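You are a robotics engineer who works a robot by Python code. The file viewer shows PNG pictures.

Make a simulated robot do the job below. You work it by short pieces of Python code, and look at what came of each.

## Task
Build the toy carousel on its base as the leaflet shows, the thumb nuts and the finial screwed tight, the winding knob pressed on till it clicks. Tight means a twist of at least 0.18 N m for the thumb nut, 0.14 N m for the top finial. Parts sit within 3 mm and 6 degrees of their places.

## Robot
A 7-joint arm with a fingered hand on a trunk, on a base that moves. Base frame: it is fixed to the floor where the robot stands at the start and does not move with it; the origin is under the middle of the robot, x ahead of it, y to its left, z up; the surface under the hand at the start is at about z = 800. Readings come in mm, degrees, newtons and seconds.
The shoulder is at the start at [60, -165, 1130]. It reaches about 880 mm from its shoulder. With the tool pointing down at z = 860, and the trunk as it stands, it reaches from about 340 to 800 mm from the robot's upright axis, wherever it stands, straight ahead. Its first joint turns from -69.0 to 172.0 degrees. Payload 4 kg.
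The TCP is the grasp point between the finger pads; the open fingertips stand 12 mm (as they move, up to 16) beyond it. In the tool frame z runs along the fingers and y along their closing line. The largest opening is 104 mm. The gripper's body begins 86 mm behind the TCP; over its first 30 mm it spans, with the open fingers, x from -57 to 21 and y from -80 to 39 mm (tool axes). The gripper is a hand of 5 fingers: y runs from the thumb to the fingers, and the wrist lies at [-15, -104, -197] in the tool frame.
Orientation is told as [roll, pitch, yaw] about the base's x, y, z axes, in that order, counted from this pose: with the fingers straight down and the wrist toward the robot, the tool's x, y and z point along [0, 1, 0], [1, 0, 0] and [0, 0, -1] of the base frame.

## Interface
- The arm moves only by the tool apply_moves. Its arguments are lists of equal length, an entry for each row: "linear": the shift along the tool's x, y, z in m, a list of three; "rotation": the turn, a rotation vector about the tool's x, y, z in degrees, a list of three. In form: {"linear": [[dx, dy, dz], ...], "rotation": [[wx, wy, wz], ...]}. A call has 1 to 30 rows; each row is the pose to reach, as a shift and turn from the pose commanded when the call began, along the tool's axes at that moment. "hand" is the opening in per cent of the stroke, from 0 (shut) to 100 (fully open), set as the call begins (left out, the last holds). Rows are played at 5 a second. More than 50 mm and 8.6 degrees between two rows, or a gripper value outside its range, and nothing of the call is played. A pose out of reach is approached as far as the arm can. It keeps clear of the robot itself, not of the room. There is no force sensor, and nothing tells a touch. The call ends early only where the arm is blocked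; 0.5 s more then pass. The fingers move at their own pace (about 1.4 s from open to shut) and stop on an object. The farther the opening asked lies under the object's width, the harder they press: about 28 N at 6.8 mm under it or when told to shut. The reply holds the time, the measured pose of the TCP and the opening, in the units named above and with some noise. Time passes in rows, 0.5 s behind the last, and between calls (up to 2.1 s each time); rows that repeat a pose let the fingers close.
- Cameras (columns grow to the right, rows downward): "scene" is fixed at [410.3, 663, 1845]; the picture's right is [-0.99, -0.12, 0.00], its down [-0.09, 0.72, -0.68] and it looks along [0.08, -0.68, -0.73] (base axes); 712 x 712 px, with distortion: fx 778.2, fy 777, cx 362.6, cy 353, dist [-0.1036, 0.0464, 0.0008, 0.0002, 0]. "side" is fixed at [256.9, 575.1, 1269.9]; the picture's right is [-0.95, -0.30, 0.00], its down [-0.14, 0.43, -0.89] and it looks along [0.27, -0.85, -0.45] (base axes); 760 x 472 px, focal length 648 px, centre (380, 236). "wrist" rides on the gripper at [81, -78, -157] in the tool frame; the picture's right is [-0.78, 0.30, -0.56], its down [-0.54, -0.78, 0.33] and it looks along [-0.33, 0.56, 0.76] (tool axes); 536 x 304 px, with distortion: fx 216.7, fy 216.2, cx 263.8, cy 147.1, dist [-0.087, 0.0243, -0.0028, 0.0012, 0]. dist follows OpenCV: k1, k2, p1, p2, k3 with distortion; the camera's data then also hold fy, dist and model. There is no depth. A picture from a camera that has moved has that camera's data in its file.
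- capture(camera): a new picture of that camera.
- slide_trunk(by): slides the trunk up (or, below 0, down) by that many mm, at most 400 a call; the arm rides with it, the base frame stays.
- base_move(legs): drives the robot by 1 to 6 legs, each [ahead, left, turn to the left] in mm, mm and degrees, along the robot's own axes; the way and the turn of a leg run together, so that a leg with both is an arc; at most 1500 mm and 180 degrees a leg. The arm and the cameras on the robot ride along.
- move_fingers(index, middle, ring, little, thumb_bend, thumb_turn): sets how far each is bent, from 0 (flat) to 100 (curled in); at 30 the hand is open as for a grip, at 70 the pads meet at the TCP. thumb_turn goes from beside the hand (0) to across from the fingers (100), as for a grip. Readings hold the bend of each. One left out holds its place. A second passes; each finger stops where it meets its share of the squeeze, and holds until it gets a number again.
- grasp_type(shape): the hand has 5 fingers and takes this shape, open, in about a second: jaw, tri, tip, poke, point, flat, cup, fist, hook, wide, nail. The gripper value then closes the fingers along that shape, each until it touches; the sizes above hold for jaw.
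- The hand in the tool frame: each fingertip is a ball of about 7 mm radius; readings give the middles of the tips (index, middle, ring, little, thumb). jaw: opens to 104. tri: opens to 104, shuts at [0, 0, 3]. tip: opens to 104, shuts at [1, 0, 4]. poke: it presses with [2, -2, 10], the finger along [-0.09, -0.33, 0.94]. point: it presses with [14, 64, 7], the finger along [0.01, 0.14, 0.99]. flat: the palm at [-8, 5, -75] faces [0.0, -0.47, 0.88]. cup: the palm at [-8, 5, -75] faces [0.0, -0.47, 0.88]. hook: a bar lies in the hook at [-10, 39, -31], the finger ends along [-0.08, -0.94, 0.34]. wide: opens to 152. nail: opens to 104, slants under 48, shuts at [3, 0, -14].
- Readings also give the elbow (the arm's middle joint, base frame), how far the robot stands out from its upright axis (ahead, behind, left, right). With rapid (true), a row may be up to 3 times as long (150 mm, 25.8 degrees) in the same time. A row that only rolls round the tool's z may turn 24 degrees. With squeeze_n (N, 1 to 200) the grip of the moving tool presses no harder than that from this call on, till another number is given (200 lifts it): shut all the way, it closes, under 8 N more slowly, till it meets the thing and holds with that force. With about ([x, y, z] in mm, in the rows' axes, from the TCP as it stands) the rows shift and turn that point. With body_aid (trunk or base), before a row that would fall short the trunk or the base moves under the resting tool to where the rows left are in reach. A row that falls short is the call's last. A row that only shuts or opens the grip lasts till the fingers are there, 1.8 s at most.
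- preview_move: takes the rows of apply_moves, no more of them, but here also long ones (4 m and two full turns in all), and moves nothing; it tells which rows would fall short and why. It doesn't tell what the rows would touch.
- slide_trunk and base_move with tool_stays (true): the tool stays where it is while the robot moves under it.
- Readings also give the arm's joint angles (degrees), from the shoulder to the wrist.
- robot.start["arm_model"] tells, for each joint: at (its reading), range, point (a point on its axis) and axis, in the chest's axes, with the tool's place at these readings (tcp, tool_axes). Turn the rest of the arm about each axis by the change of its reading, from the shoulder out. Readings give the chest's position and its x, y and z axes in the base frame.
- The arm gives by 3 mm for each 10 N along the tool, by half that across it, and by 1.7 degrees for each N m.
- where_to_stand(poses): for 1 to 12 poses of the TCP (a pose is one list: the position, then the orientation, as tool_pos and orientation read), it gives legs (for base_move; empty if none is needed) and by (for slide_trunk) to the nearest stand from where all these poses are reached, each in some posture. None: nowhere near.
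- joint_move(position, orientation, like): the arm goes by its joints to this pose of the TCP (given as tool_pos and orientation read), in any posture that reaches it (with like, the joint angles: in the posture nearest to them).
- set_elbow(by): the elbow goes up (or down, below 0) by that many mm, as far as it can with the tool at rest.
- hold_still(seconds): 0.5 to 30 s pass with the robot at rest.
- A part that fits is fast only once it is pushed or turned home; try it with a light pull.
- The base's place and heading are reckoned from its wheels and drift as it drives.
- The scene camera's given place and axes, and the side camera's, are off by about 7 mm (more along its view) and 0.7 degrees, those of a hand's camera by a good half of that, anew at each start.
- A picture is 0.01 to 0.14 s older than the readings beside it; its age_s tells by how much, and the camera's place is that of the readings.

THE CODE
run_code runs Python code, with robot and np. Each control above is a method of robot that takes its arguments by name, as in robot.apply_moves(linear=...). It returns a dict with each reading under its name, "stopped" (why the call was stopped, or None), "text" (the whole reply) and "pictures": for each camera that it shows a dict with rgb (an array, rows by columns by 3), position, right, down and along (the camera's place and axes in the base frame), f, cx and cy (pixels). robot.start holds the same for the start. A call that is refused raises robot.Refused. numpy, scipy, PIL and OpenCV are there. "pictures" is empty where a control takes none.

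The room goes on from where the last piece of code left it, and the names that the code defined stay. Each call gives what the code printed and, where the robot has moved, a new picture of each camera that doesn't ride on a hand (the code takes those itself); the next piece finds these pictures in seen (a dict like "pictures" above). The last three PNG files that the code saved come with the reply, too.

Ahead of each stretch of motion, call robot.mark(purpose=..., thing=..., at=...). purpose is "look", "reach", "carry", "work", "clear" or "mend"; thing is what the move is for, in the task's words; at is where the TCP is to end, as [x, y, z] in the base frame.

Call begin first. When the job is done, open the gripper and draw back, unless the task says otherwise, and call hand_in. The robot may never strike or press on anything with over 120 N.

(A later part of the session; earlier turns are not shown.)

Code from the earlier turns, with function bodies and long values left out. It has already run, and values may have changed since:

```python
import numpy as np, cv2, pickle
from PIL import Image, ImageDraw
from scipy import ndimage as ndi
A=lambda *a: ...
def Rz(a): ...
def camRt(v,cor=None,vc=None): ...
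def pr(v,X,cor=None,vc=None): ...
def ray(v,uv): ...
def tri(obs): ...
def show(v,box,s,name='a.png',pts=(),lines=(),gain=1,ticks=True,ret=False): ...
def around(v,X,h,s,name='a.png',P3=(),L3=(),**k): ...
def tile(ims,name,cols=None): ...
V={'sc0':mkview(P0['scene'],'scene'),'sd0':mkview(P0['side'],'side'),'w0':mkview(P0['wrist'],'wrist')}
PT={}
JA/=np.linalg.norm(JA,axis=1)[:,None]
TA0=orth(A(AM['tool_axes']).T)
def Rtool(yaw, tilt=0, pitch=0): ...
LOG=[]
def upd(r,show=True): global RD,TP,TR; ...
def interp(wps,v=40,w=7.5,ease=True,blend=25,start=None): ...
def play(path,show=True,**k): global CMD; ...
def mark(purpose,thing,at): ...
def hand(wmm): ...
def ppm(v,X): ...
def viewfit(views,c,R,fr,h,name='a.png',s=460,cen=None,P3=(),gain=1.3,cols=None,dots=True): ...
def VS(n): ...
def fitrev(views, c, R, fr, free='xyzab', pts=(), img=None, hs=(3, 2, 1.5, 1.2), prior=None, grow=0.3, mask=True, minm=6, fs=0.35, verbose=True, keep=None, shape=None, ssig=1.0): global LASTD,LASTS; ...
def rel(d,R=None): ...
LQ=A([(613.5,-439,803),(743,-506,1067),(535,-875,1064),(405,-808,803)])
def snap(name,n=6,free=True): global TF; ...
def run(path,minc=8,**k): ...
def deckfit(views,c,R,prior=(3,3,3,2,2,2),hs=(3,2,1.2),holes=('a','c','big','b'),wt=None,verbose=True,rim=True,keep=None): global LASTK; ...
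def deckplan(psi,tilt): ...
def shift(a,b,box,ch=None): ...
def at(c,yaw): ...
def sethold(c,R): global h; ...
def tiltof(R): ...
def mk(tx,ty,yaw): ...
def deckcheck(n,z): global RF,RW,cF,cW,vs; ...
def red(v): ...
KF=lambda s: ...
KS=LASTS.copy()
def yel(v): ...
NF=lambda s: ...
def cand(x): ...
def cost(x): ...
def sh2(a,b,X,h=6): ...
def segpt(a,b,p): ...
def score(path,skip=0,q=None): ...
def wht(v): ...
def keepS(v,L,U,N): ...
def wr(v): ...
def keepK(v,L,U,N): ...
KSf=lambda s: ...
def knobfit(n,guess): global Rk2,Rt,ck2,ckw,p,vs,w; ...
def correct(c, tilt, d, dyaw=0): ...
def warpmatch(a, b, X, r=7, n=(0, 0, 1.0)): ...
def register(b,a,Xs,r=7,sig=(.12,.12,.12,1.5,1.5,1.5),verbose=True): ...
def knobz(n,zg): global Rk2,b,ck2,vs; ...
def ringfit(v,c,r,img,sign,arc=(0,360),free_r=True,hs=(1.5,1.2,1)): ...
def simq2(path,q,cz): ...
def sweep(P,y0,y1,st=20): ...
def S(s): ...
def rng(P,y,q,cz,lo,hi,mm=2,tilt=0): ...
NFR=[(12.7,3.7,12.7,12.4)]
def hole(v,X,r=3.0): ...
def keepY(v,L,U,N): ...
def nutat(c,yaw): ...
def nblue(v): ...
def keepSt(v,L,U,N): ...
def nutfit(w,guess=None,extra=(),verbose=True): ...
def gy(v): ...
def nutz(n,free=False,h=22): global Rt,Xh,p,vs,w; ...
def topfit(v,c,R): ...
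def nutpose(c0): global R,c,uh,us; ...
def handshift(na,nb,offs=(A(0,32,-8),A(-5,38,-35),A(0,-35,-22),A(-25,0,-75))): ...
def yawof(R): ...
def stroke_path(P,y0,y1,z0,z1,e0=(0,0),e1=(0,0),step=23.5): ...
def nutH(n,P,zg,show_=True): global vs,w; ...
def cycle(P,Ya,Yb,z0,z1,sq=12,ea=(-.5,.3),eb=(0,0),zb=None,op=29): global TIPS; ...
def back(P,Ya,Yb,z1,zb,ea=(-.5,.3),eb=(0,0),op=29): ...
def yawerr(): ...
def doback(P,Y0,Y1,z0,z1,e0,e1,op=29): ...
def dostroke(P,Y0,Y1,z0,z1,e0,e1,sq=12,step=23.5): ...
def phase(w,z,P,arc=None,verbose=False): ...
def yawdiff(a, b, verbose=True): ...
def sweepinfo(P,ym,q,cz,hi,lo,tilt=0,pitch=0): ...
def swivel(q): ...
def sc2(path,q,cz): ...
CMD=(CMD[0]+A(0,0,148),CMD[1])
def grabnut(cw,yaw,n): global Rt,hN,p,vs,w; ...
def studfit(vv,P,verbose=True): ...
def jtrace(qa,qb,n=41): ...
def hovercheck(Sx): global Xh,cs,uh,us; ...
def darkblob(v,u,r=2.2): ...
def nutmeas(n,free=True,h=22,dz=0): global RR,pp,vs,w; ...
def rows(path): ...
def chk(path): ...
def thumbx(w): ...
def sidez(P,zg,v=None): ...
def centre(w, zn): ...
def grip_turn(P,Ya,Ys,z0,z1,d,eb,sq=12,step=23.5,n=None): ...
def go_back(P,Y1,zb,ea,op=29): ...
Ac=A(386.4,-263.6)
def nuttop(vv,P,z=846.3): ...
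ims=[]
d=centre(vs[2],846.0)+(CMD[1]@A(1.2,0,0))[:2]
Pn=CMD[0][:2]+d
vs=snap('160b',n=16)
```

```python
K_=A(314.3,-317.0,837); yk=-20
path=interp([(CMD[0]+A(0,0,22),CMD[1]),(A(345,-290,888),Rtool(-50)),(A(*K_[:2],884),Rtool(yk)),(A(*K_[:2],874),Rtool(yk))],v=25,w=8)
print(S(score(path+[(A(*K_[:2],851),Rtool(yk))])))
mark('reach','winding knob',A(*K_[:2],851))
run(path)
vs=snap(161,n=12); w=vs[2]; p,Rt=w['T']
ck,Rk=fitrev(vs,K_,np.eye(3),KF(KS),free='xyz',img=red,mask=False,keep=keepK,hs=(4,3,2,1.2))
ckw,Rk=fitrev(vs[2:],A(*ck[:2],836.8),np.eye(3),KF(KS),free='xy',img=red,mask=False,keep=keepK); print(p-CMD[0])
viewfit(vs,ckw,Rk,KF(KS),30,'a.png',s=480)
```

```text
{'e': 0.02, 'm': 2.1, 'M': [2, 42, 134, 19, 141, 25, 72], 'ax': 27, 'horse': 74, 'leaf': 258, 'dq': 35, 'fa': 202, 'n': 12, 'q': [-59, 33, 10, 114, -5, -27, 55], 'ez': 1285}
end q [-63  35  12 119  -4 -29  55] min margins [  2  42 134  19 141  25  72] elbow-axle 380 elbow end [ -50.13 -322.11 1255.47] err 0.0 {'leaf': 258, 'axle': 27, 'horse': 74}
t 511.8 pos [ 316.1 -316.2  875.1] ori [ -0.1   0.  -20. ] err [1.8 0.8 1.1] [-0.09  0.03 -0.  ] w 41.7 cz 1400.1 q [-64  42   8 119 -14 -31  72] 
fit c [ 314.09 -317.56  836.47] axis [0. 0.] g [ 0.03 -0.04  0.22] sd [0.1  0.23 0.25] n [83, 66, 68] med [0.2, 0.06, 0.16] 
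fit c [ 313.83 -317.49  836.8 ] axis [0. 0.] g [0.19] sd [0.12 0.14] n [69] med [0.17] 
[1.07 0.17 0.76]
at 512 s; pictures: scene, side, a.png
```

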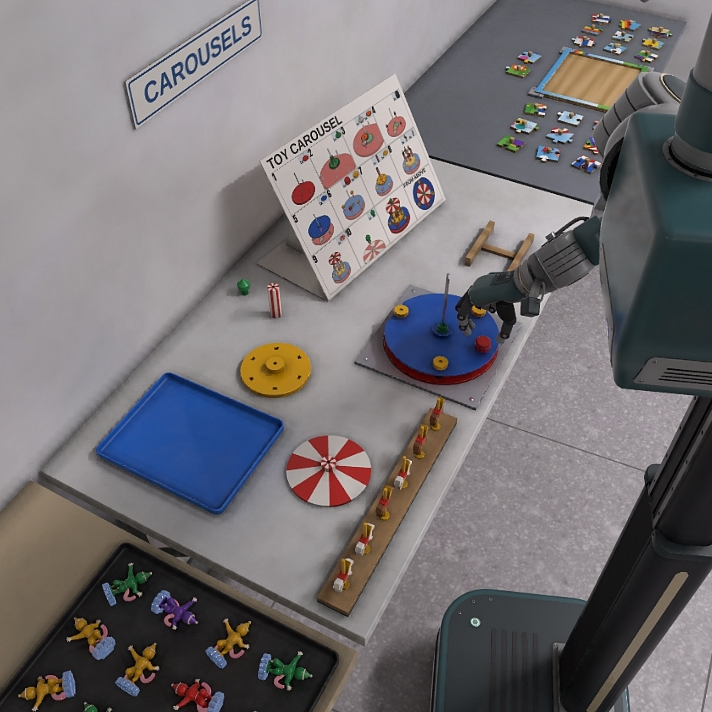

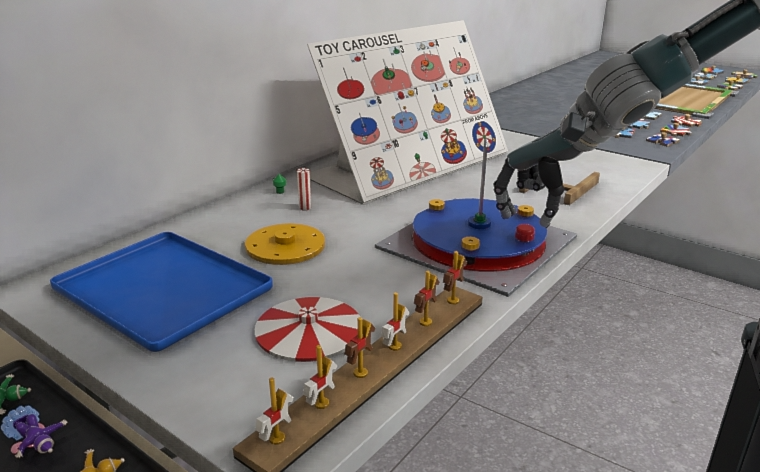

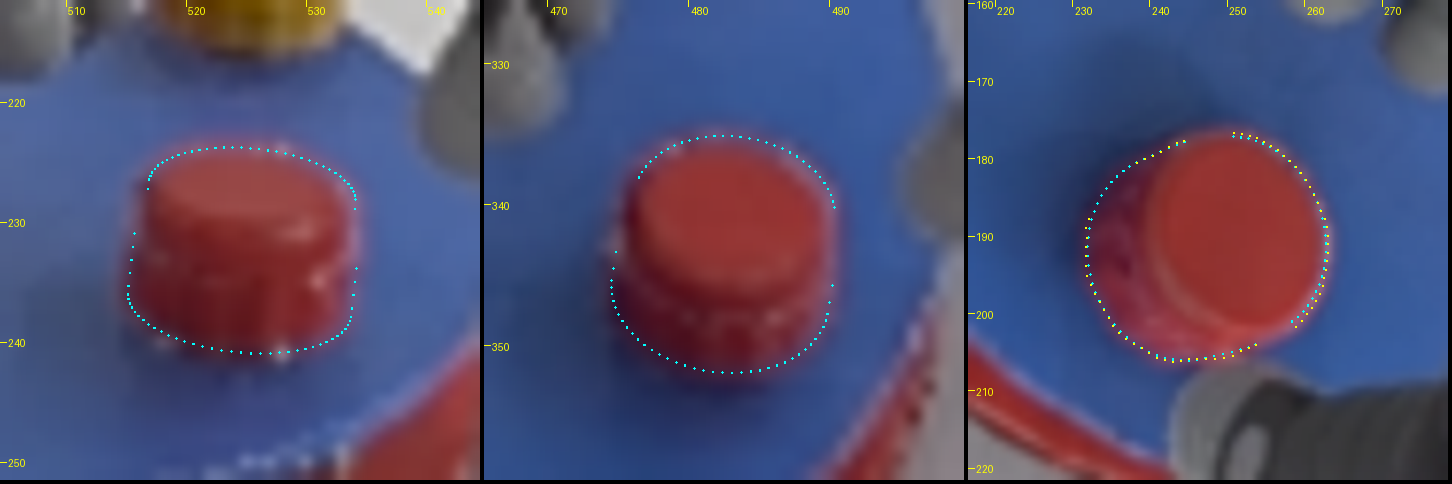

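```python
e=p-CMD[0]; G_=A(*ckw[:2],850.3)-A(e[0],e[1],0)
path=interp([(G_+A(0,0,6),CMD[1]),(G_,CMD[1])],v=12); chk(path); play(path)
play([CMD],hand=0,squeeze_n=14); v0=snap(162,n=12); print(RD['fingertips'])
mark('work','winding knob',G_+A(0,0,8.5))
play([rel((0,0,z)) for z in (2.5,5.5,8.5)]); vs=snap(163,n=12); print(RD['fingertips'])
for vv in (v0,vs): deckfit(vv[:2],A(389,-350,833),Rz(155),holes=(),prior=(4,4,4,4,4,4),hs=(4,3,2,1.2))
tile([show(v[0],(485,200,575,280),8,ret=True,gain=1.4) for v in (v0,vs)],'a.png',2)
```

```text
t 512.8 pos [ 313.4 -317.6  851.6] ori [  0.1   0.  -20. ] err [0.64 0.06 1.3 ] [ 0.09 -0.03 -0.  ] w 41.7 cz 1400.1 q [-61  40   6 115 -16 -29  71] 
t 514.1 pos [ 313.4 -317.6  851.8] ori [  0.1   0.  -20. ] err [0.64 0.06 1.5 ] [ 0.09 -0.03 -0.  ] w 19.4 cz 1400.1 q [-61  40   6 115 -16 -29  71] 
[[9.7, 16.6, 3.9], [-8.7, 16.4, 4.0], [-25.3, -6.0, -56.3], [-36.1, -7.8, -61.7], [0.3, -20.0, 3.1]]
t 515.2 pos [ 313.9 -317.1  857.1] ori [  0.1   0.1 -20. ] err [ 1.14  0.56 -1.7 ] [ 0.13  0.06 -0.  ] w 18.2 cz 1400.5 q [-62  41   6 116 -16 -30  71] 
[[9.7, 16.6, 3.9], [-9.0, 16.2, 5.2], [-24.2, -6.4, -64.1], [-36.1, -5.8, -69.6], [-0.4, -17.1, 3.0]]
deck [ 388.24 -349.89  832.28] tilt [-0.54 -0.3 ] yaw 154.54 sd [0.29 0.74 0.54 0.28 0.23 1.28] g [0.17 0.   0.2  0.  ] [('si', 'rim', 106, 0.16), ('sc', 'rim', 78, 0.06)]
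deck [ 388.44 -349.9   832.99] tilt [-0.13 -0.4 ] yaw 154.43 sd [0.29 0.72 0.53 0.26 0.25 1.31] g [0.15 0.   0.17 0.  ] [('si', 'rim', 110, 0.14), ('sc', 'rim', 79, 0.07)]
at 515 s; pictures: scene, side, a.png
```

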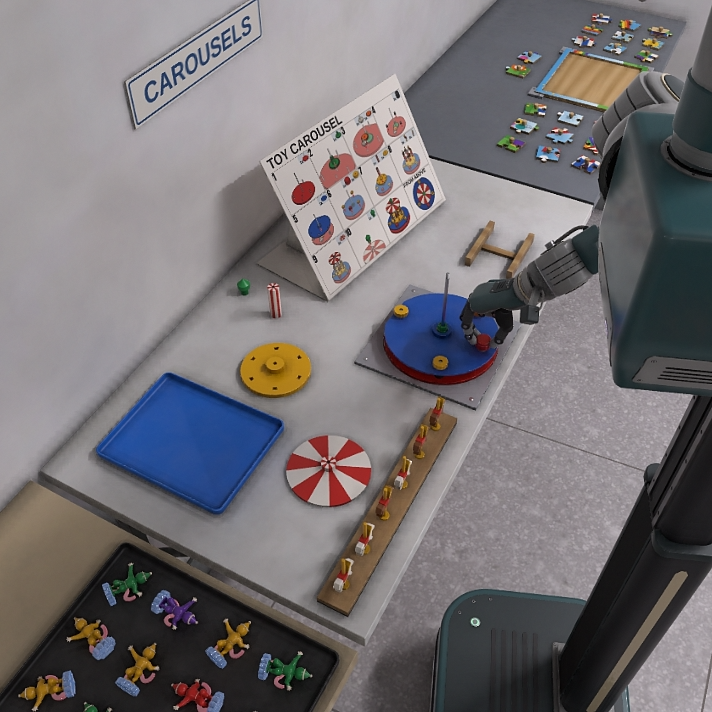

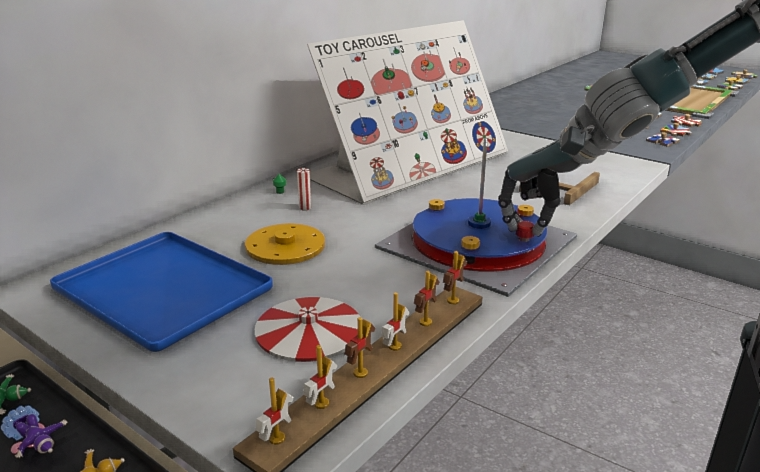

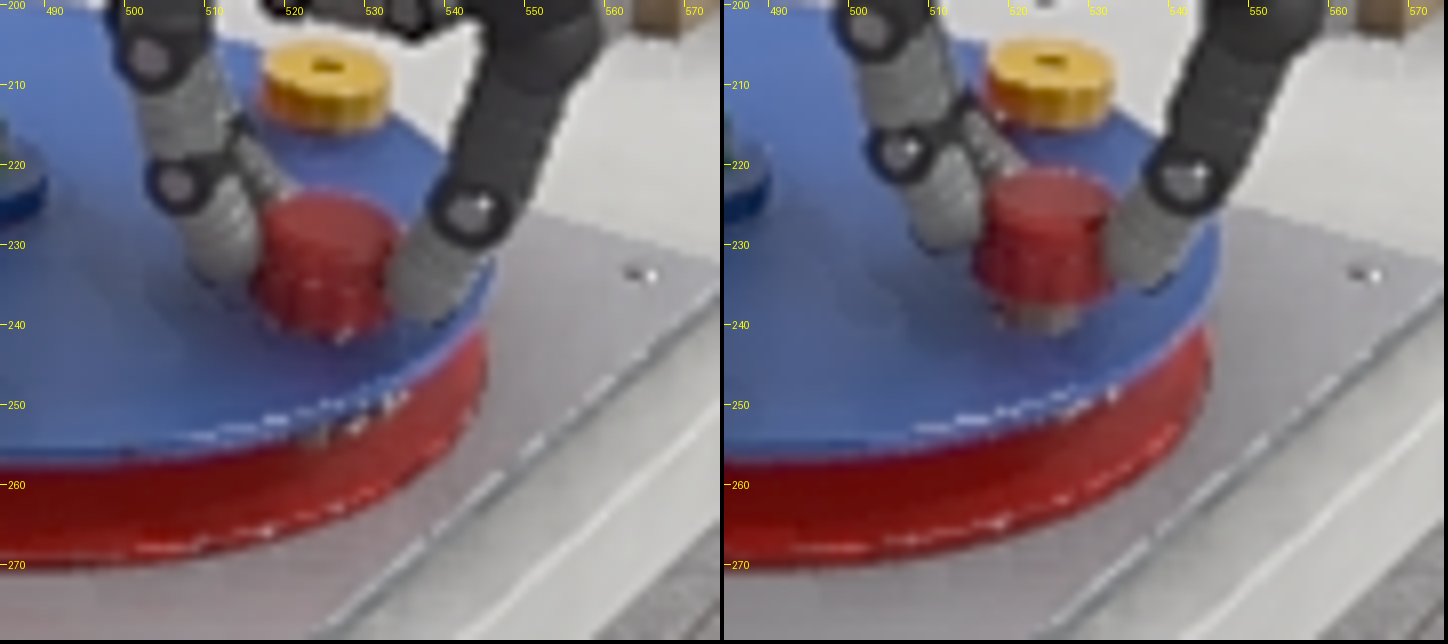

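```python
play([rel((0,0,z)) for z in (-3,-6.5,-10)]); vs=snap(164,n=12,free=False)
print(shift(V['sd162'],V['sd164'],(517,222,533,243)),shift(V['sd162'],V['sd164'],(518,246,536,257)))
tile([show(V[k],(485,200,575,280),8,ret=True,gain=1.4) for k in ('sd162','sd164')],'a.png',2)
```

```text
t 516.2 pos [ 313.4 -316.9  850.7] ori [  0.1  -0.1 -20. ] err [0.64 0.76 1.9 ] [ 0.06 -0.13  0.  ] w 18.3 cz 1401.1 q [-61  40   6 115 -16 -29  71] 
(array([-0.26, -0.33]), 0.37) (array([-0.2 , -0.05]), 0.55)
at 516 s; pictures: scene, side, a.png
```

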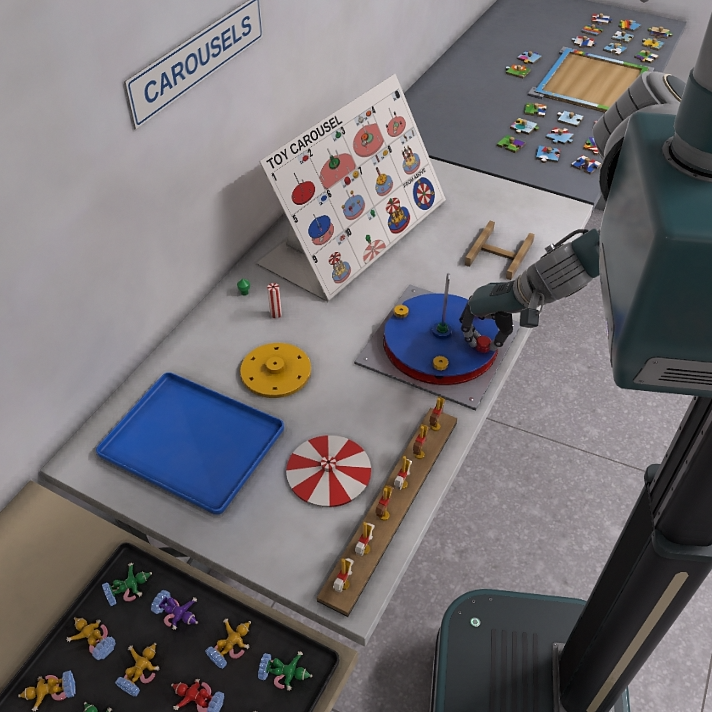

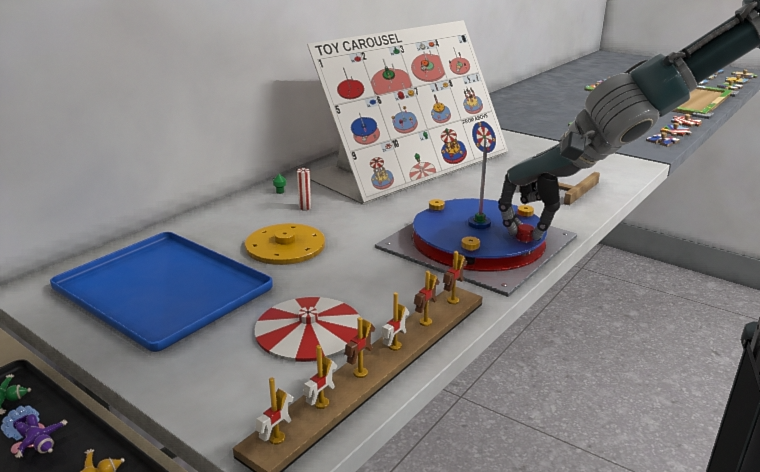

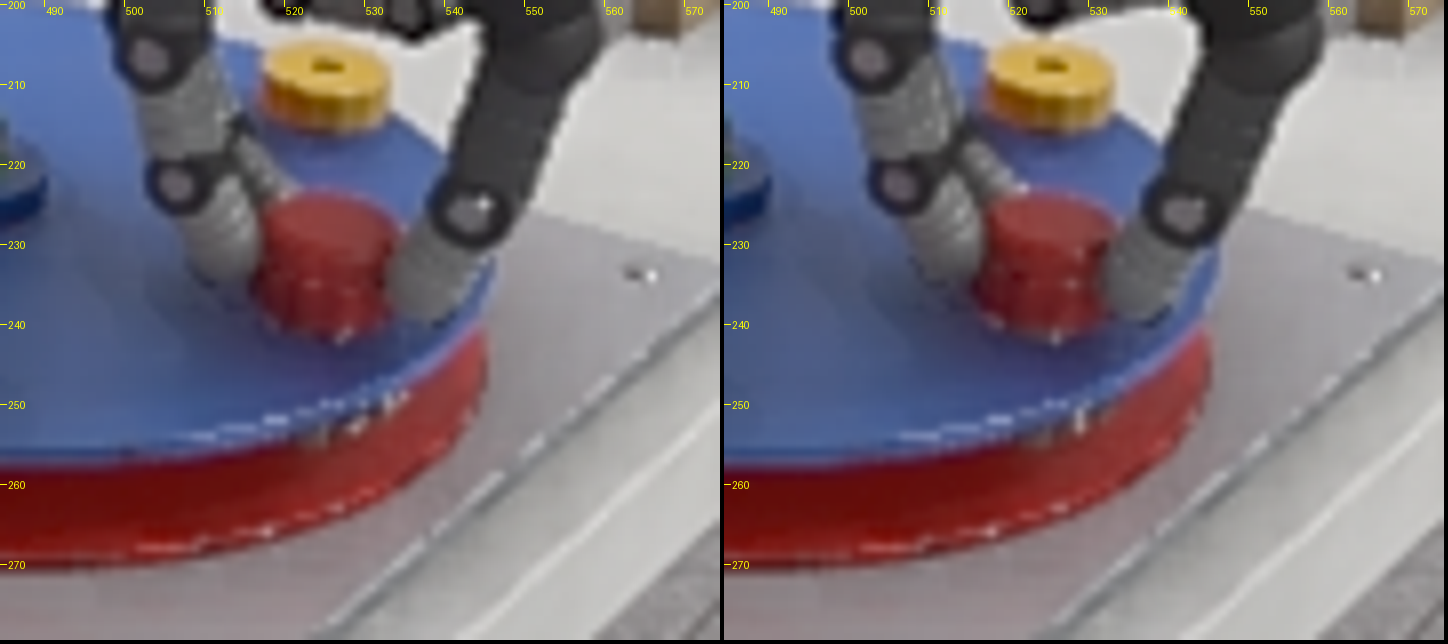

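```python
print({k:PT[k] for k in PT if k in('plat','col','fin','can') or k[0] in 'hH'})
res=[]
for k,v in V.items():
    if v['cam']!='wrist': continue
    X=PT['plat']; Rc,t=camRt(v); Y=(X-t)@Rc
    if Y[2]<50 or np.hypot(Y[0],Y[1])/Y[2]>1.3: continue
    u=pr(v,X)
    if 20<u[0]<516 and 15<u[1]<290:
        c_=v['rgb'][int(u[1]),int(u[0])+3].astype(float); 
        if c_[0]-c_[2]>50: res.append((round(ppm(v,X),2),k,np.round(u),round(np.degrees(np.arcsin((t-X)[2]/np.linalg.norm(t-X))))))
res.sort(key=lambda r:-r[0]); print(res[:12])
tile([around(V[k],PT['plat'],int(75*pm),480/2/int(75*pm),ret=True,gain=1.2) for pm,k,u,e in res[:4]]+[around(v,PT['plat'],48,5,ret=True,gain=1.2) for v in vs[:2]],'a.png',3)
res=[]
LC=LQ.mean(0) if hasattr(LQ,'mean') else A(LQ).mean(0)
for k,v in V.items():
    if v['cam']!='wrist': continue
    Rc,t=camRt(v); Y=(LC-t)@Rc
    if Y[2]>50 and np.hypot(Y[0],Y[1])/Y[2]<1.3:
        u=pr(v,LC)
        if 0<u[0]<536 and 0<u[1]<304: res.append((round(ppm(v,LC),2),k,np.round(u)))
res.sort(key=lambda r:-r[0]); print(res[:25])
```

```text
{'plat': array([ 677.29, -244.08,  822.25]), 'h0': array([ 685.55, -291.28,  809.86]), 'h2': array([ 631.94, -227.52,  809.9 ]), 'h3': array([ 668.87, -196.79,  809.89]), 'h4': array([ 714.48, -213.07,  809.9 ]), 'h5': array([ 722.34, -260.93,  809.86]), 'col': array([ 706.86, -389.13,  872.28]), 'fin': array([ 779.44, -439.31,  838.8 ]), 'can': array([549.9 , -43.36, 826.24]), 'H1': array([496.62, 155.9 , 887.22]), 'H2': array([474.67,  95.83, 887.24]), 'H3': array([452.47,  35.15, 887.23]), 'H4': array([430.11, -23.45, 887.24]), 'H5': array([407.86, -83.71, 887.22]), 'H6': array([ 385.61, -144.36,  887.22]), 'h1': array([ 640.04, -274.92,  809.91])}
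[(np.float64(0.95), 'w35', array([331., 254.]), 33), (np.float64(0.89), 'w34', array([315., 254.]), 37), (np.float64(0.78), 'w13', array([308., 239.]), 19), (np.float64(0.61), 'w9', array([176.,  40.]), 27), (np.float64(0.61), 'w10', array([175.,  37.]), 27), (np.float64(0.6), 'w44', array([350., 106.]), 23), (np.float64(0.59), 'w107a', array([338.,  96.]), 27), (np.float64(0.59), 'w108a', array([338.,  96.]), 27), (np.float64(0.59), 'w109a', array([335.,  93.]), 27), (np.float64(0.59), 'w110a', array([335.,  93.]), 27), (np.float64(0.59), 'w111a', array([335.,  93.]), 27), (np.float64(0.59), 'w112a', array([335.,  93.]), 27)]
[(np.float64(0.8), 'w10', array([474.,   7.])), (np.float64(0.79), 'w9', array([472.,  12.])), (np.float64(0.67), 'w11', array([418.,  61.])), (np.float64(0.65), 'w65', array([378.,  33.])), (np.float64(0.65), 'w66', array([380.,  34.])), (np.float64(0.65), 'w67', array([377.,  33.])), (np.float64(0.64), 'w39', array([456., 211.])), (np.float64(0.64), 'w64', array([366.,  32.])), (np.float64(0.64), 'w68', array([354.,  27.])), (np.float64(0.63), 'w36', array([447., 210.])), (np.float64(0.62), 'w138a1', array([435.,  81.])), (np.float64(0.62), 'w139', array([441.,  93.])), (np.float64(0.62), 'w140', array([414.,  46.])), (np.float64(0.61), 'w38', array([438., 212.])), (np.float64(0.58), 'w37', array([421., 212.])), (np.float64(0.57), 'w8', array([411.,  89.])), (np.float64(0.56), 'w159', array([475., 144.])), (np.float64(0.55), 'w6', array([428., 115.])), (np.float64(0.55), 'w159a0', array([394.,   2.])), (np.float64(0.55), 'w159b', array([394.,   1.])), (np.float64(0.54), 'w162', array([433.,  68.])), (np.float64(0.54), 'w164', array([433.,  68.])), (np.float64(0.53), 'w7', array([401., 101.])), (np.float64(0.53), 'w163', array([429.,  70.])), (np.float64(0.51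), 'w161', array([420.,  76.]))]
at 516 s; pictures: a.png
```

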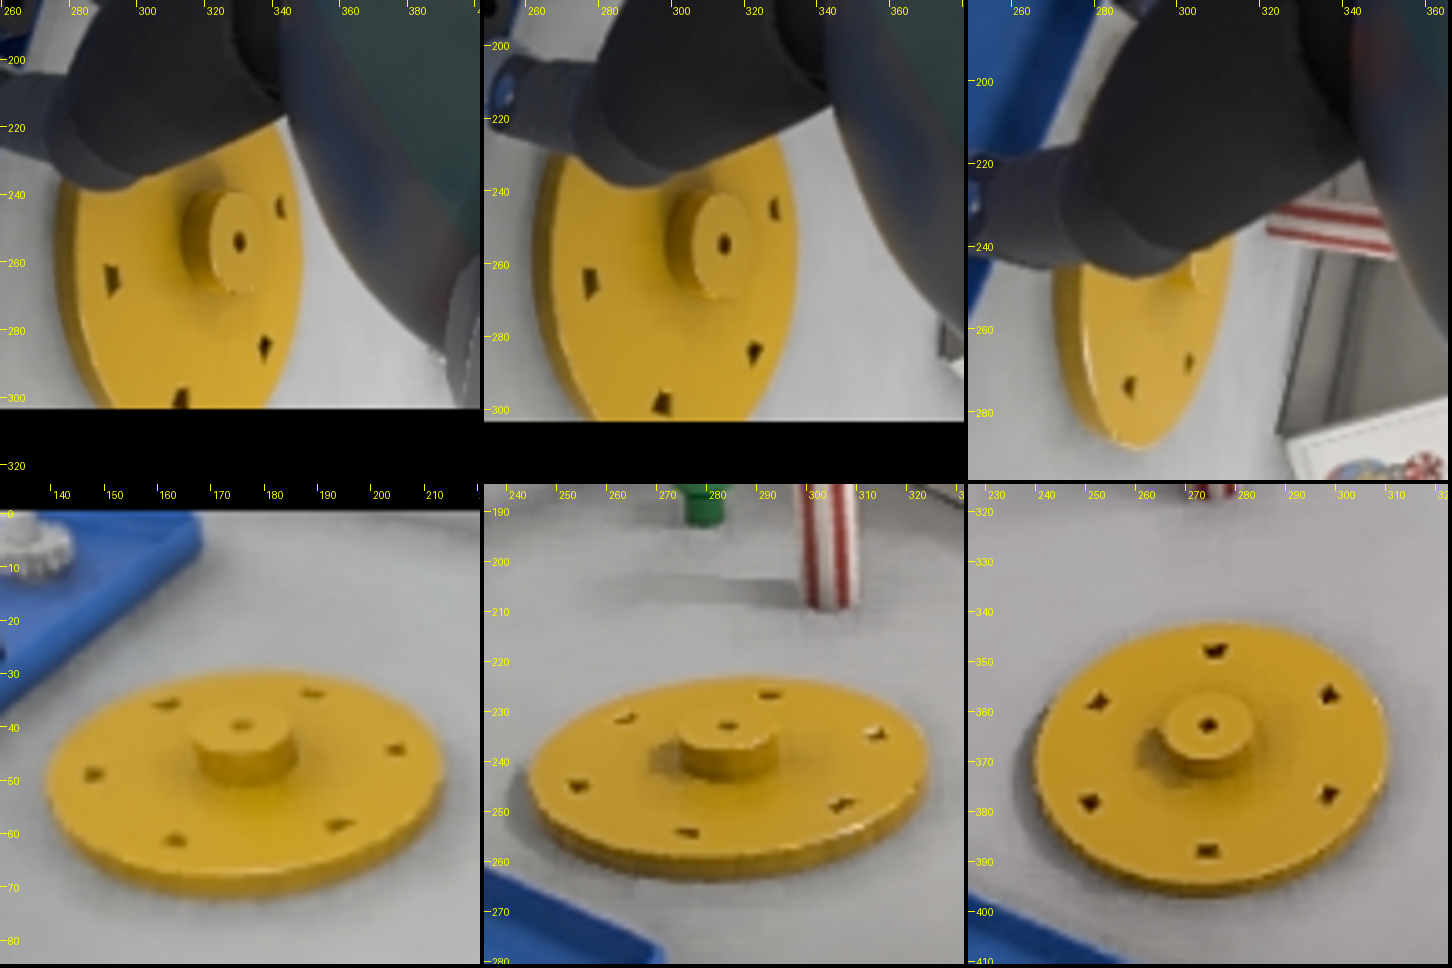

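```python
def rectify(v,O,ex,ey,W,H,s):
    xs=(np.arange(int(W*s))+.5)/s; ys=(np.arange(int(H*s))+.5)/s; X=O+xs[None,:,None]*ex+ys[:,None,None]*ey; Xf=X.reshape(-1,3); U=pr(v,Xf).astype(np.float32).reshape(len(ys),len(xs),2)
    Rc,t=camRt(v); Y=(Xf-t)@Rc; ok=((Y[:,2]>20)&(np.hypot(Y[:,0],Y[:,1])<1.7*Y[:,2])).reshape(len(ys),len(xs))&(U[...,0]>1)&(U[...,1]>1)&(U[...,0]<v['rgb'].shape[1]-2)&(U[...,1]<v['rgb'].shape[0]-2)
    im=cv2.remap(v['rgb'],U[...,0],U[...,1],cv2.INTER_LANCZOS4); im[~ok]=0; return im,ok
LQ=A(LQ); print(LQ)
O=LQ[1]; ex=(LQ[2]-LQ[1]); W=np.linalg.norm(ex); ex/=W; ey=LQ[0]-LQ[1]; H=np.linalg.norm(ey); ey/=H
def cellres(v,a,b):
    X=O+a*W*ex+b*H*ey; Rc,t=camRt(v); Y=(X-t)@Rc
    if Y[2]<30 or np.hypot(Y[0],Y[1])>1.6*Y[2]: return 0
    u=pr(v,X)
    if not(15<u[0]<v['rgb'].shape[1]-15 and 15<u[1]<v['rgb'].shape[0]-15): return 0
    if v['cam']=='wrist' and cv2.pointPolygonTest(np.float32([[240,150],[290,95],[340,90],[536,180],[536,304],[390,304],[330,245],[240,240]]),(float(u[0]),float(u[1])),True)>-12: return 0
    return float(np.linalg.svd(np.c_[pr(v,X+ex)-u,pr(v,X+ey)-u])[1].min())
best={}
for nm,(a,b) in dict(s7=(.62,.55),s8=(.87,.55),done=(.62,.84),above=(.87,.84),s9=(.13,.84),s10=(.37,.84)).items():
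    r=sorted([(round(cellres(v,a,b),2),k) for k,v in V.items()],reverse=True); best[nm]=r; print(nm,r[:10])
ims=[Image.fromarray(rectify(V[k],O,ex,ey,W,H,1.7)[0]) for k in ('sd164','w138a1','w64','w11')]
tile(ims,'a.png',2)
```

```text
[[ 613.5 -439.   803. ]
 [ 743.  -506.  1067. ]
 [ 535.  -875.  1064. ]
 [ 405.  -808.   803. ]]
s7 [(0.72, 'w10'), (0.71, 'w9'), (0.61, 'w11'), (0.54, 'w139'), (0.52, 'w138a1'), (0.51, 'w8'), (0.49, 'w140'), (0.48, 'w68'), (0.46, 'w67'), (0.46, 'w64')]
s8 [(0.6, 'w11'), (0.5, 'w8'), (0.47, 'w7'), (0.46, 'w6'), (0.42, 'w140'), (0.37, 'w164'), (0.37, 'w163'), (0.37, 'w162'), (0.37, 'w140b'), (0.37, 'w140a0')]
done [(0.83, 'w56'), (0.83, 'w55'), (0.81, 'w57'), (0.77, 'w48'), (0.76, 'w47'), (0.75, 'w49'), (0.73, 'w54'), (0.73, 'w53'), (0.73, 'w52'), (0.73, 'w51')]
above [(0.72, 'w55'), (0.71, 'w56'), (0.7, 'w57'), (0.67, 'w48'), (0.67, 'w47'), (0.65, 'w49'), (0.64, 'w54'), (0.64, 'w53'), (0.64, 'w52'), (0.64, 'w51')]
s9 [(0.81, 'w42'), (0.63, 'w9'), (0.63, 'w10'), (0.6, 'w69'), (0.59, 'w140'), (0.57, 'w138a1'), (0.56, 'w139'), (0.5, 'w164'), (0.5, 'w163'), (0.5, 'w162')]
s10 [(0.9, 'w56'), (0.9, 'w55'), (0.88, 'w57'), (0.83, 'w48'), (0.82, 'w47'), (0.81, 'w49'), (0.79, 'w54'), (0.79, 'w53'), (0.79, 'w52'), (0.79, 'w51')]
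at 516 s; pictures: a.png
```

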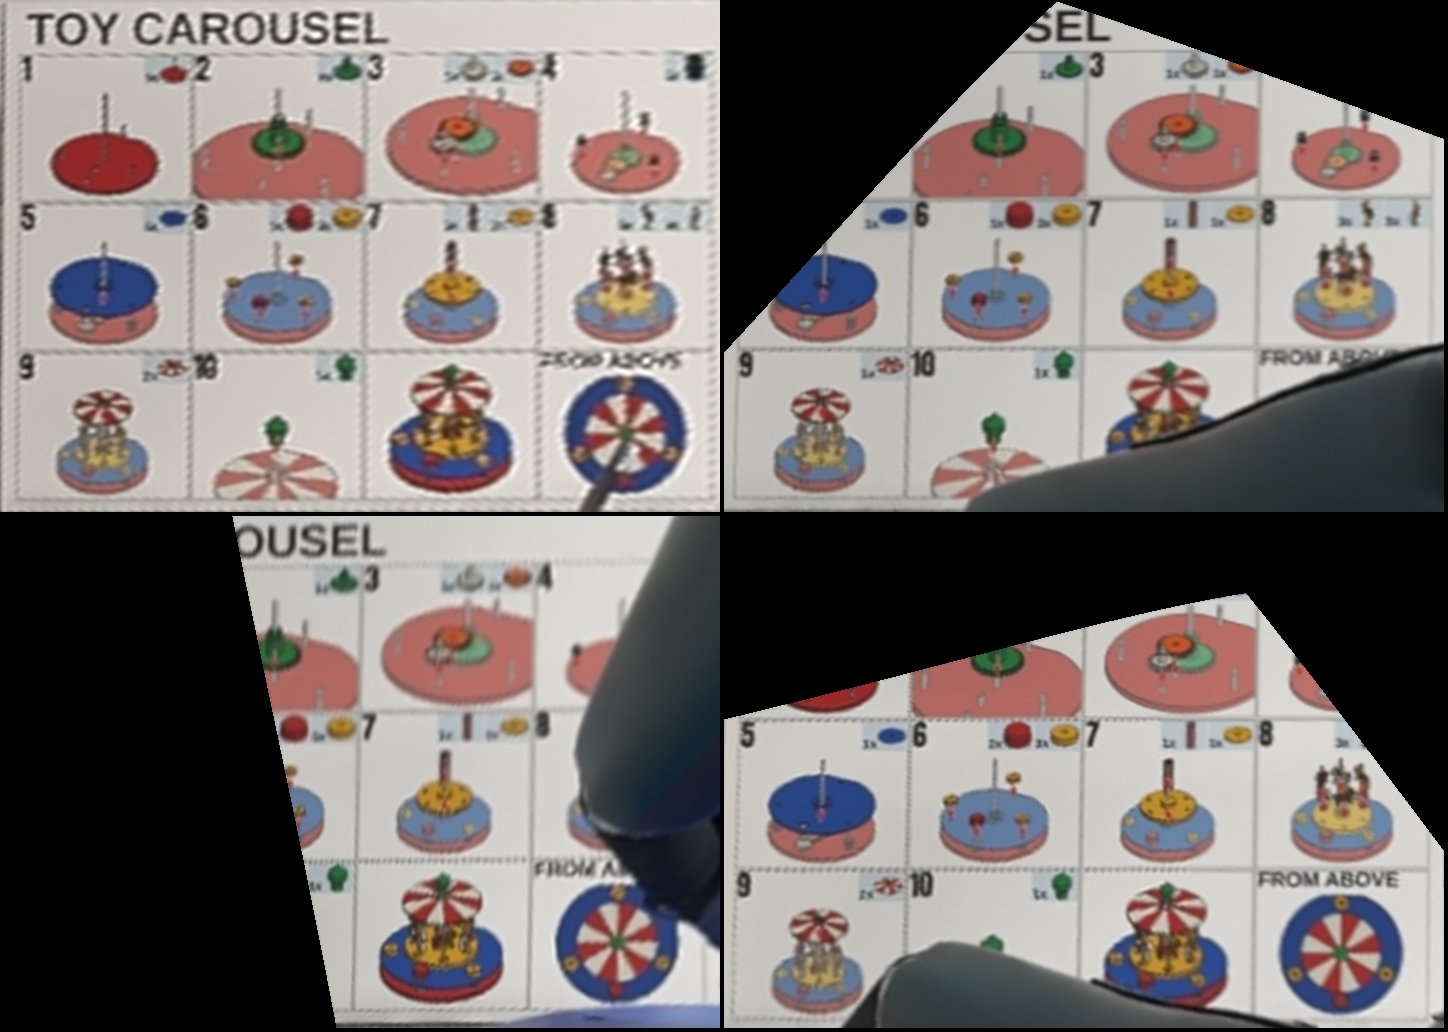

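```python
def superres(keys,O,ex,ey,W,H,s=4,it=25,sig=.62,minecc=.85,lam=.02):
    S_=[]; ref_=None
    for k in keys:
        v=V[k]; im,ok=rectify(v,O,ex,ey,W,H,s)
        if ok.mean()<.97: continue
        g=cv2.GaussianBlur(im.astype(np.float32),(0,0),2); gg=g[...,2]+.3*g[...,1]; M=np.eye(2,3,dtype=np.float32)
        if ref_ is None: ref_=gg; refim=g
        else:
            try:
                sh,_=cv2.phaseCorrelate(ref_.astype(float),gg.astype(float),cv2.createHanningWindow(gg.shape[::-1],cv2.CV_64F)); M[:,2]=sh
                cc,M=cv2.findTransformECC(ref_,gg,M,cv2.MOTION_AFFINE,(3,80,1e-5),None,5)
            except cv2.error: continue
            if cc<minecc: continue
        # camera pixels -> reference grid
        cs=pr(v,O+A([[0,0],[W,0],[W,H],[0,H]])@np.array([ex,ey])); x0,y0=np.floor(cs.min(0)).astype(int); x1,y1=np.ceil(cs.max(0)).astype(int)
        xx,yy=np.meshgrid(np.arange(max(x0,0),min(x1,v['rgb'].shape[1])),np.arange(max(y0,0),min(y1,v['rgb'].shape[0]))); U=np.c_[xx.ravel(),yy.ravel()].astype(float)
        n=np.cross(ex,ey); Mi=cv2.invertAffineTransform(M)
        def togrid(U):
            t,d=ray(v,U); X=t+d*(((O-t)@n)/(d@n))[:,None]; g_=np.c_[(X-O)@ex,(X-O)@ey]*s-.5; return g_@Mi[:,:2].T+Mi[:,2]
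        G0=togrid(U); m=(G0[:,0]>12)&(G0[:,1]>12)&(G0[:,0]<W*s-13)&(G0[:,1]<H*s-13); U=U[m]; G0=G0[m]; val=v['rgb'][U[:,1].astype(int),U[:,0].astype(int)].astype(float)
        J=np.c_[togrid(U[len(U)//2:len(U)//2+1]+[1,0])[0]-G0[len(U)//2],togrid(U[len(U)//2:len(U)//2+1]+[0,1])[0]-G0[len(U)//2]]; Cv=J@J.T*sig**2
        r=int(3*np.sqrt(np.linalg.eigvalsh(Cv).max()))+1; gx,gy=np.meshgrid(np.arange(-r,r+1),np.arange(-r,r+1)); Ci=np.linalg.inv(Cv); Kk=np.exp(-.5*(Ci[0,0]*gx*gx+2*Ci[0,1]*gx*gy+Ci[1,1]*gy*gy)); Kk/=Kk.sum()
        S_.append((k,G0,val,Kk.astype(np.float32)))
    X=refim.copy()
    for i in range(it):
        num=np.zeros_like(X); den=np.zeros(X.shape[:2],np.float32)
        for k,G0,val,Kk in S_:
            B_=cv2.filter2D(X,-1,Kk); pv=np.stack([ndi.map_coordinates(B_[...,c],[G0[:,1],G0[:,0]],order=1) for c in range(3)],1)
            val2=np.stack([(val[:,c]-val[:,c].mean())*(np.percentile(pv[:,c],80)-np.percentile(pv[:,c],4))/(np.percentile(val[:,c],80)-np.percentile(val[:,c],4))+pv[:,c].mean() for c in range(3)],1)
            E=np.zeros_like(X); D=np.zeros_like(den); ii=np.round(G0).astype(int); np.add.at(E,(ii[:,1],ii[:,0]),np.clip(val2-pv,-25,25)); np.add.at(D,(ii[:,1],ii[:,0]),1)
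            num+=cv2.filter2D(E,-1,Kk); den+=cv2.filter2D(D,-1,Kk)
        X+=1.3*num/(den[...,None]+1e-3*den.max()); X+=lam*5*(cv2.GaussianBlur(X,(0,0),1.5)-X)
    print(len(S_),[x[0] for x in S_]); return Image.fromarray(np.clip(X,0,255).astype(np.uint8))
k8=[k for r,k in best['s8'] if r>.3 and k[0]=='w']+['w138a1','w139']; k8=['w138a1']+[k for k in k8 if k!='w138a1']+['sd164','sd123','sc164']
i8=superres(k8,O+ex*325+ey*128,ex,ey,85,82,s=8)
kd=[k for r,k in best['done'] if r>.45 and k[0]=='w'][:40]
idn=superres(kd,O+ex*218+ey*205,ex,ey,95,90,s=8)
tile([i8,idn],'a.png')
```

```text
11 ['w138a1', 'w8', 'w7', 'w6', 'w140', 'w164', 'w163', 'w162', 'sd164', 'sd123', 'sc164']
20 ['w49', 'w54', 'w53', 'w52', 'w51', 'w50', 'w46', 'w62', 'w61', 'w63', 'w60', 'w59', 'w58', 'w10', 'w9', 'w68', 'w67', 'w65', 'w64', 'w66']
at 516 s; pictures: a.png
```

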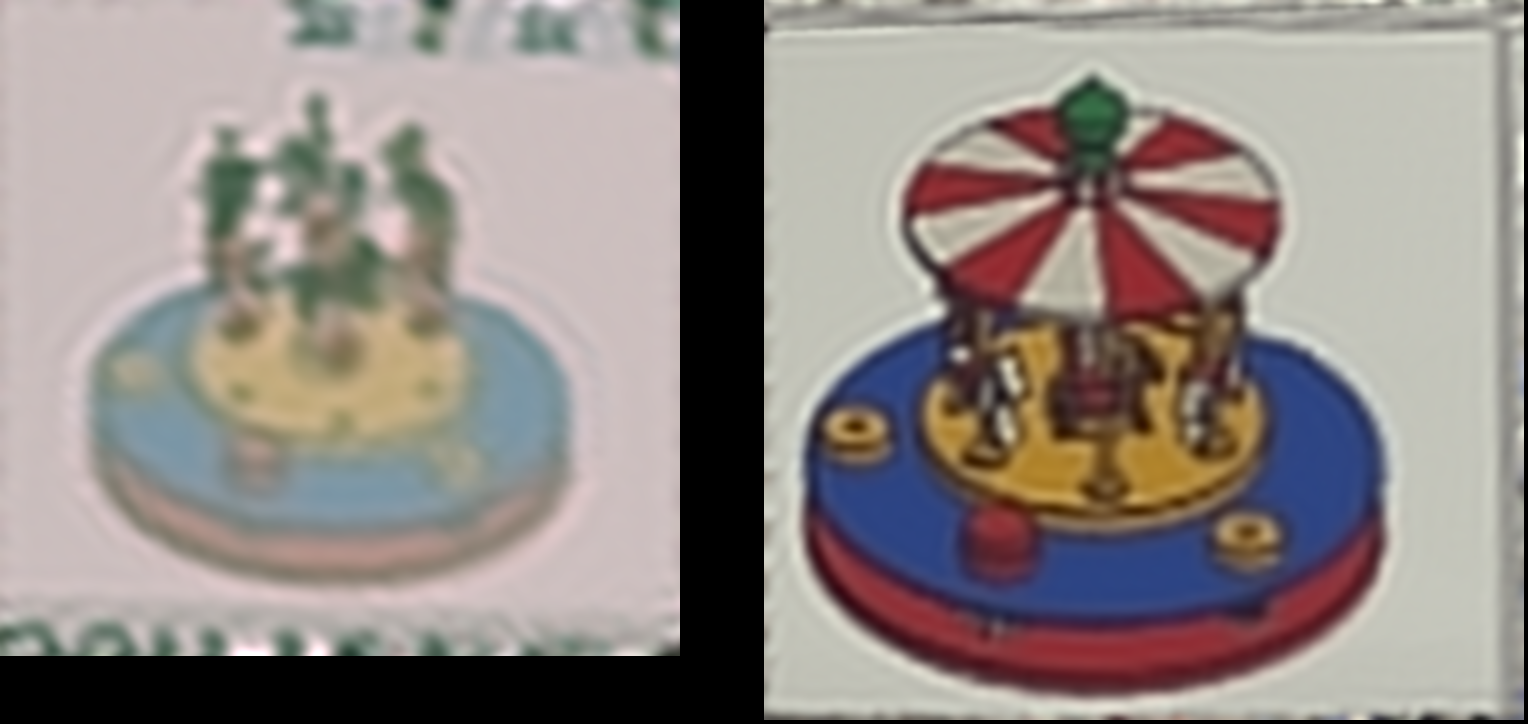

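```python
def bestviews(X,n=8,hm=True):
    res=[]
    for k,v in V.items():
        if v['cam']!='wrist': continue
        Rc,t=camRt(v); Y=(X-t)@Rc
        if Y[2]<50 or np.hypot(Y[0],Y[1])/Y[2]>1.45: continue
        u=pr(v,X)
        if 25<u[0]<510 and 25<u[1]<280 and cv2.pointPolygonTest(np.float32([[245,150],[290,100],[340,95],[536,180],[536,304],[390,304],[330,235],[245,235]]),(float(u[0]),float(u[1])),True)<-8:
            d=t-X; res.append((round(float(ppm(v,X)),2),k,round(float(np.degrees(np.arcsin(d[2]/np.linalg.norm(d))))),round(float(np.degrees(np.arctan2(d[1],d[0]))))))
    res.sort(reverse=True); out=[]
    for r in res:
        if all(abs(r[2]-o[2])+abs((r[3]-o[3]+180)%360-180)>14 for o in out): out.append(r)
    return out[:n]
ims=[]
for hk in ('H6','H5','H4','H3'):
    X=PT[hk]-A(0,0,36); bv=bestviews(X,6); print(hk,bv)
    for pm,k,el,az in bv[:4 if hk=='H6' else 2]:
        ims.append(around(V[k],X,int(50*pm),380/2/int(50*pm),ret=True,gain=1.3))
for hk in ('H1','H3'): ims.append(around(vs[0],PT[hk]-A(0,0,36),48,4,ret=True,gain=1.3))
tile(ims,'a.png',4)
```

```text
H6 [(1.92, 'w159b', 84, -20), (1.6, 'w164', 49, -150), (1.57, 'w159', 66, -159), (0.84, 'w8', 57, -114), (0.84, 'w26', 21, -145), (0.82, 'w20', 16, -134)]
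H5 [(1.75, 'w159', 52, -135), (0.83, 'w8', 49, -113), (0.75, 'w6', 59, -104), (0.69, 'w21', 25, -136), (0.63, 'w75', -1, -121), (0.56, 'w138', 20, -113)]
H4 [(0.76, 'w0', 84, 80), (0.74, 'w6', 52, -106), (0.61, 'w27', 29, -129), (0.55, 'w75', -1, -120), (0.52, 'w119b', 18, -86), (0.51, 'w138', 17, -113)]
H3 [(0.78, 'w0', 86, -128), (0.49, 'w75', -1, -118), (0.48, 'w119b', 16, -89)]
at 516 s; pictures: a.png
```

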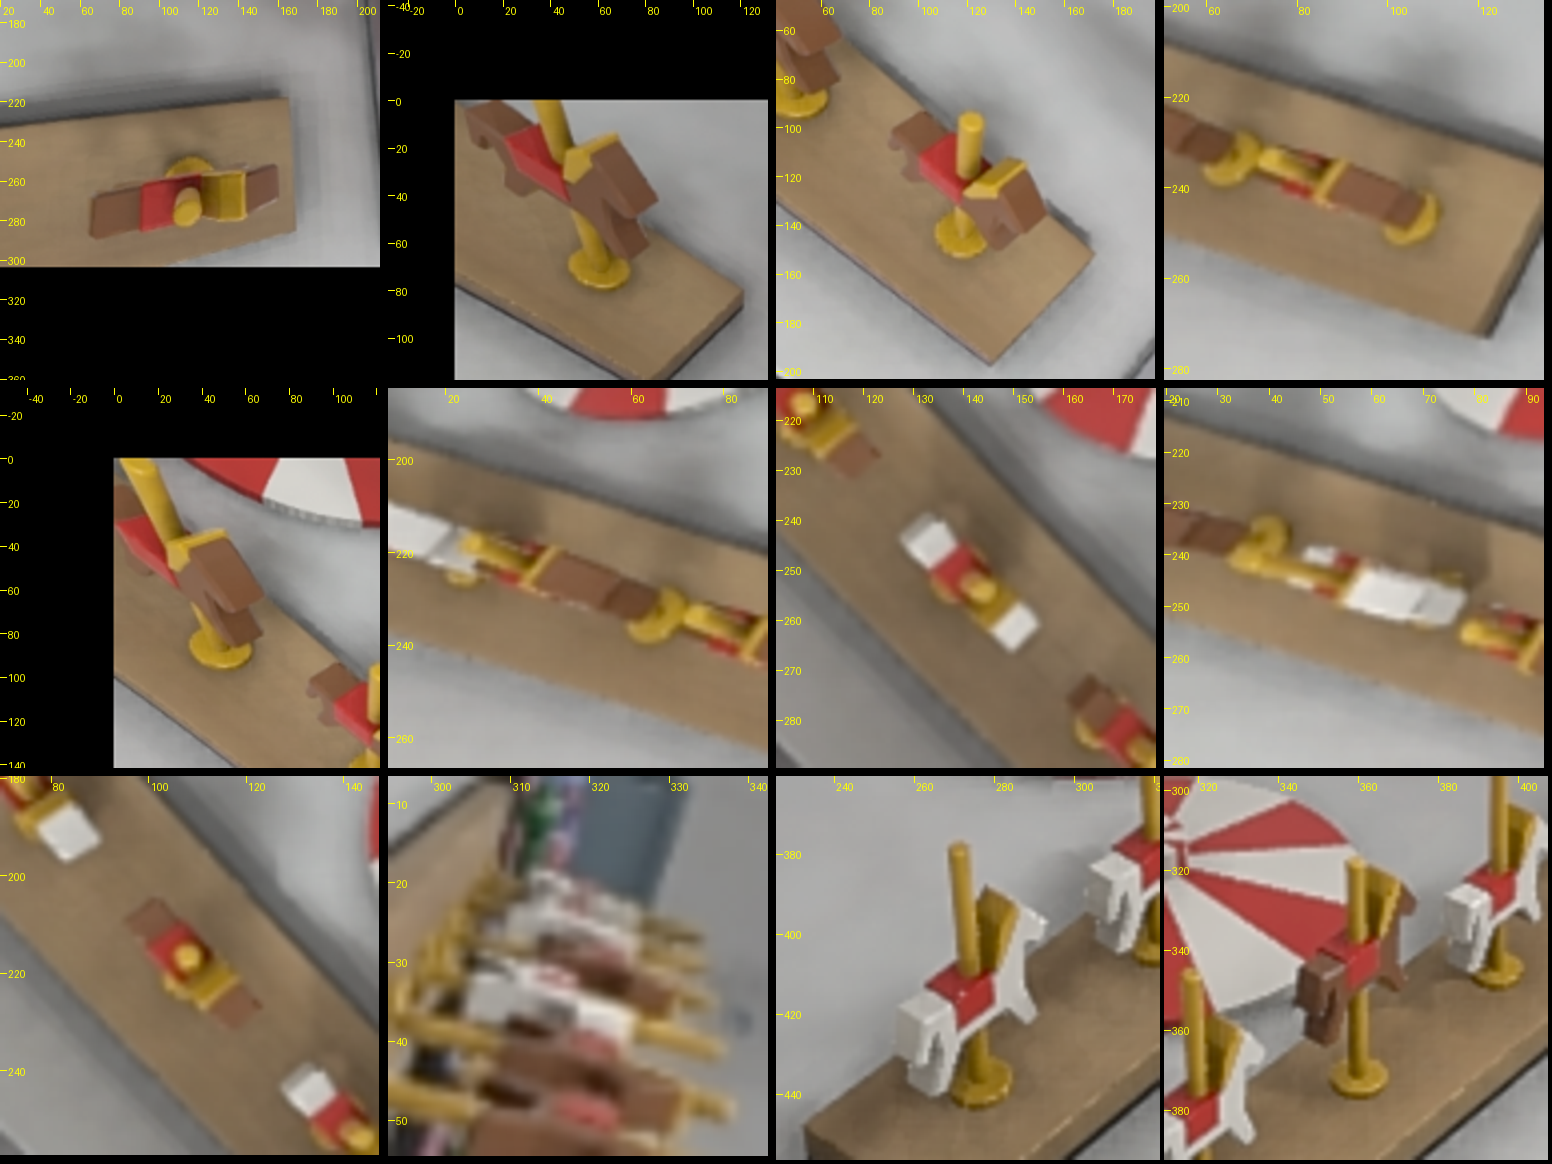

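```python
HD=A(*(PT['H6']-PT['H1'])[:2],0); HD/=np.linalg.norm(HD); print(np.degrees(np.arctan2(HD[1],HD[0]))); HL=np.cross([0,0,1.],HD)
def gridim(im,s,x0,y1,step=10):
    I=Image.fromarray(im); D=ImageDraw.Draw(I)
    for x in range(int(np.ceil(x0/step))*step,int(x0+I.width/s)+1,step): D.line([(x-x0)*s,0,(x-x0)*s,I.height],fill=(0,255,255),width=1); D.text(((x-x0)*s+2,2),str(x),fill=(255,255,0))
    for y in range(int(y1//step)*step,int(y1-I.height/s),-step): D.line([0,(y1-y)*s,I.width,(y1-y)*s],fill=(0,255,255),width=1); D.text((2,(y1-y)*s+1),str(y),fill=(255,255,0))
    return I
ims=[]
for hk,k in (('H6','w164'),('H6','w159'),('H1','sd164')):
    O_=A(*PT[hk][:2],895)-HL*5-HD*35; im,ok=rectify(V[k],O_,HD,A(0,0,-1.),70,90,7); ims.append(gridim((255*(im/255.)**.75).astype(np.uint8),7,-35,895))
tile(ims,'a.png')
ims=[]
for k,z in (('w159b',862),):
    O_=A(*PT['H6'][:2],z)+HL*20-HD*35; im,ok=rectify(V[k],O_,HD,-HL,70,40,9); ims.append(gridim(im,9,-35,20))
kp=[k for pm,k,el,az in bestviews(A(*PT['plat'][:2],810),30)]
for k in ('w34','sc164'):
    im,ok=rectify(V[k],A(PT['plat'][0]-65,PT['plat'][1]+65,809.9),A(1.,0,0),A(0,-1.,0),130,130,4.8); ims.append(gridim(im,4.8,-65,65,20))
tile(ims,'b.png',3)
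```

```text
-110.29161002712964
at 516 s; pictures: a.png, b.png
```

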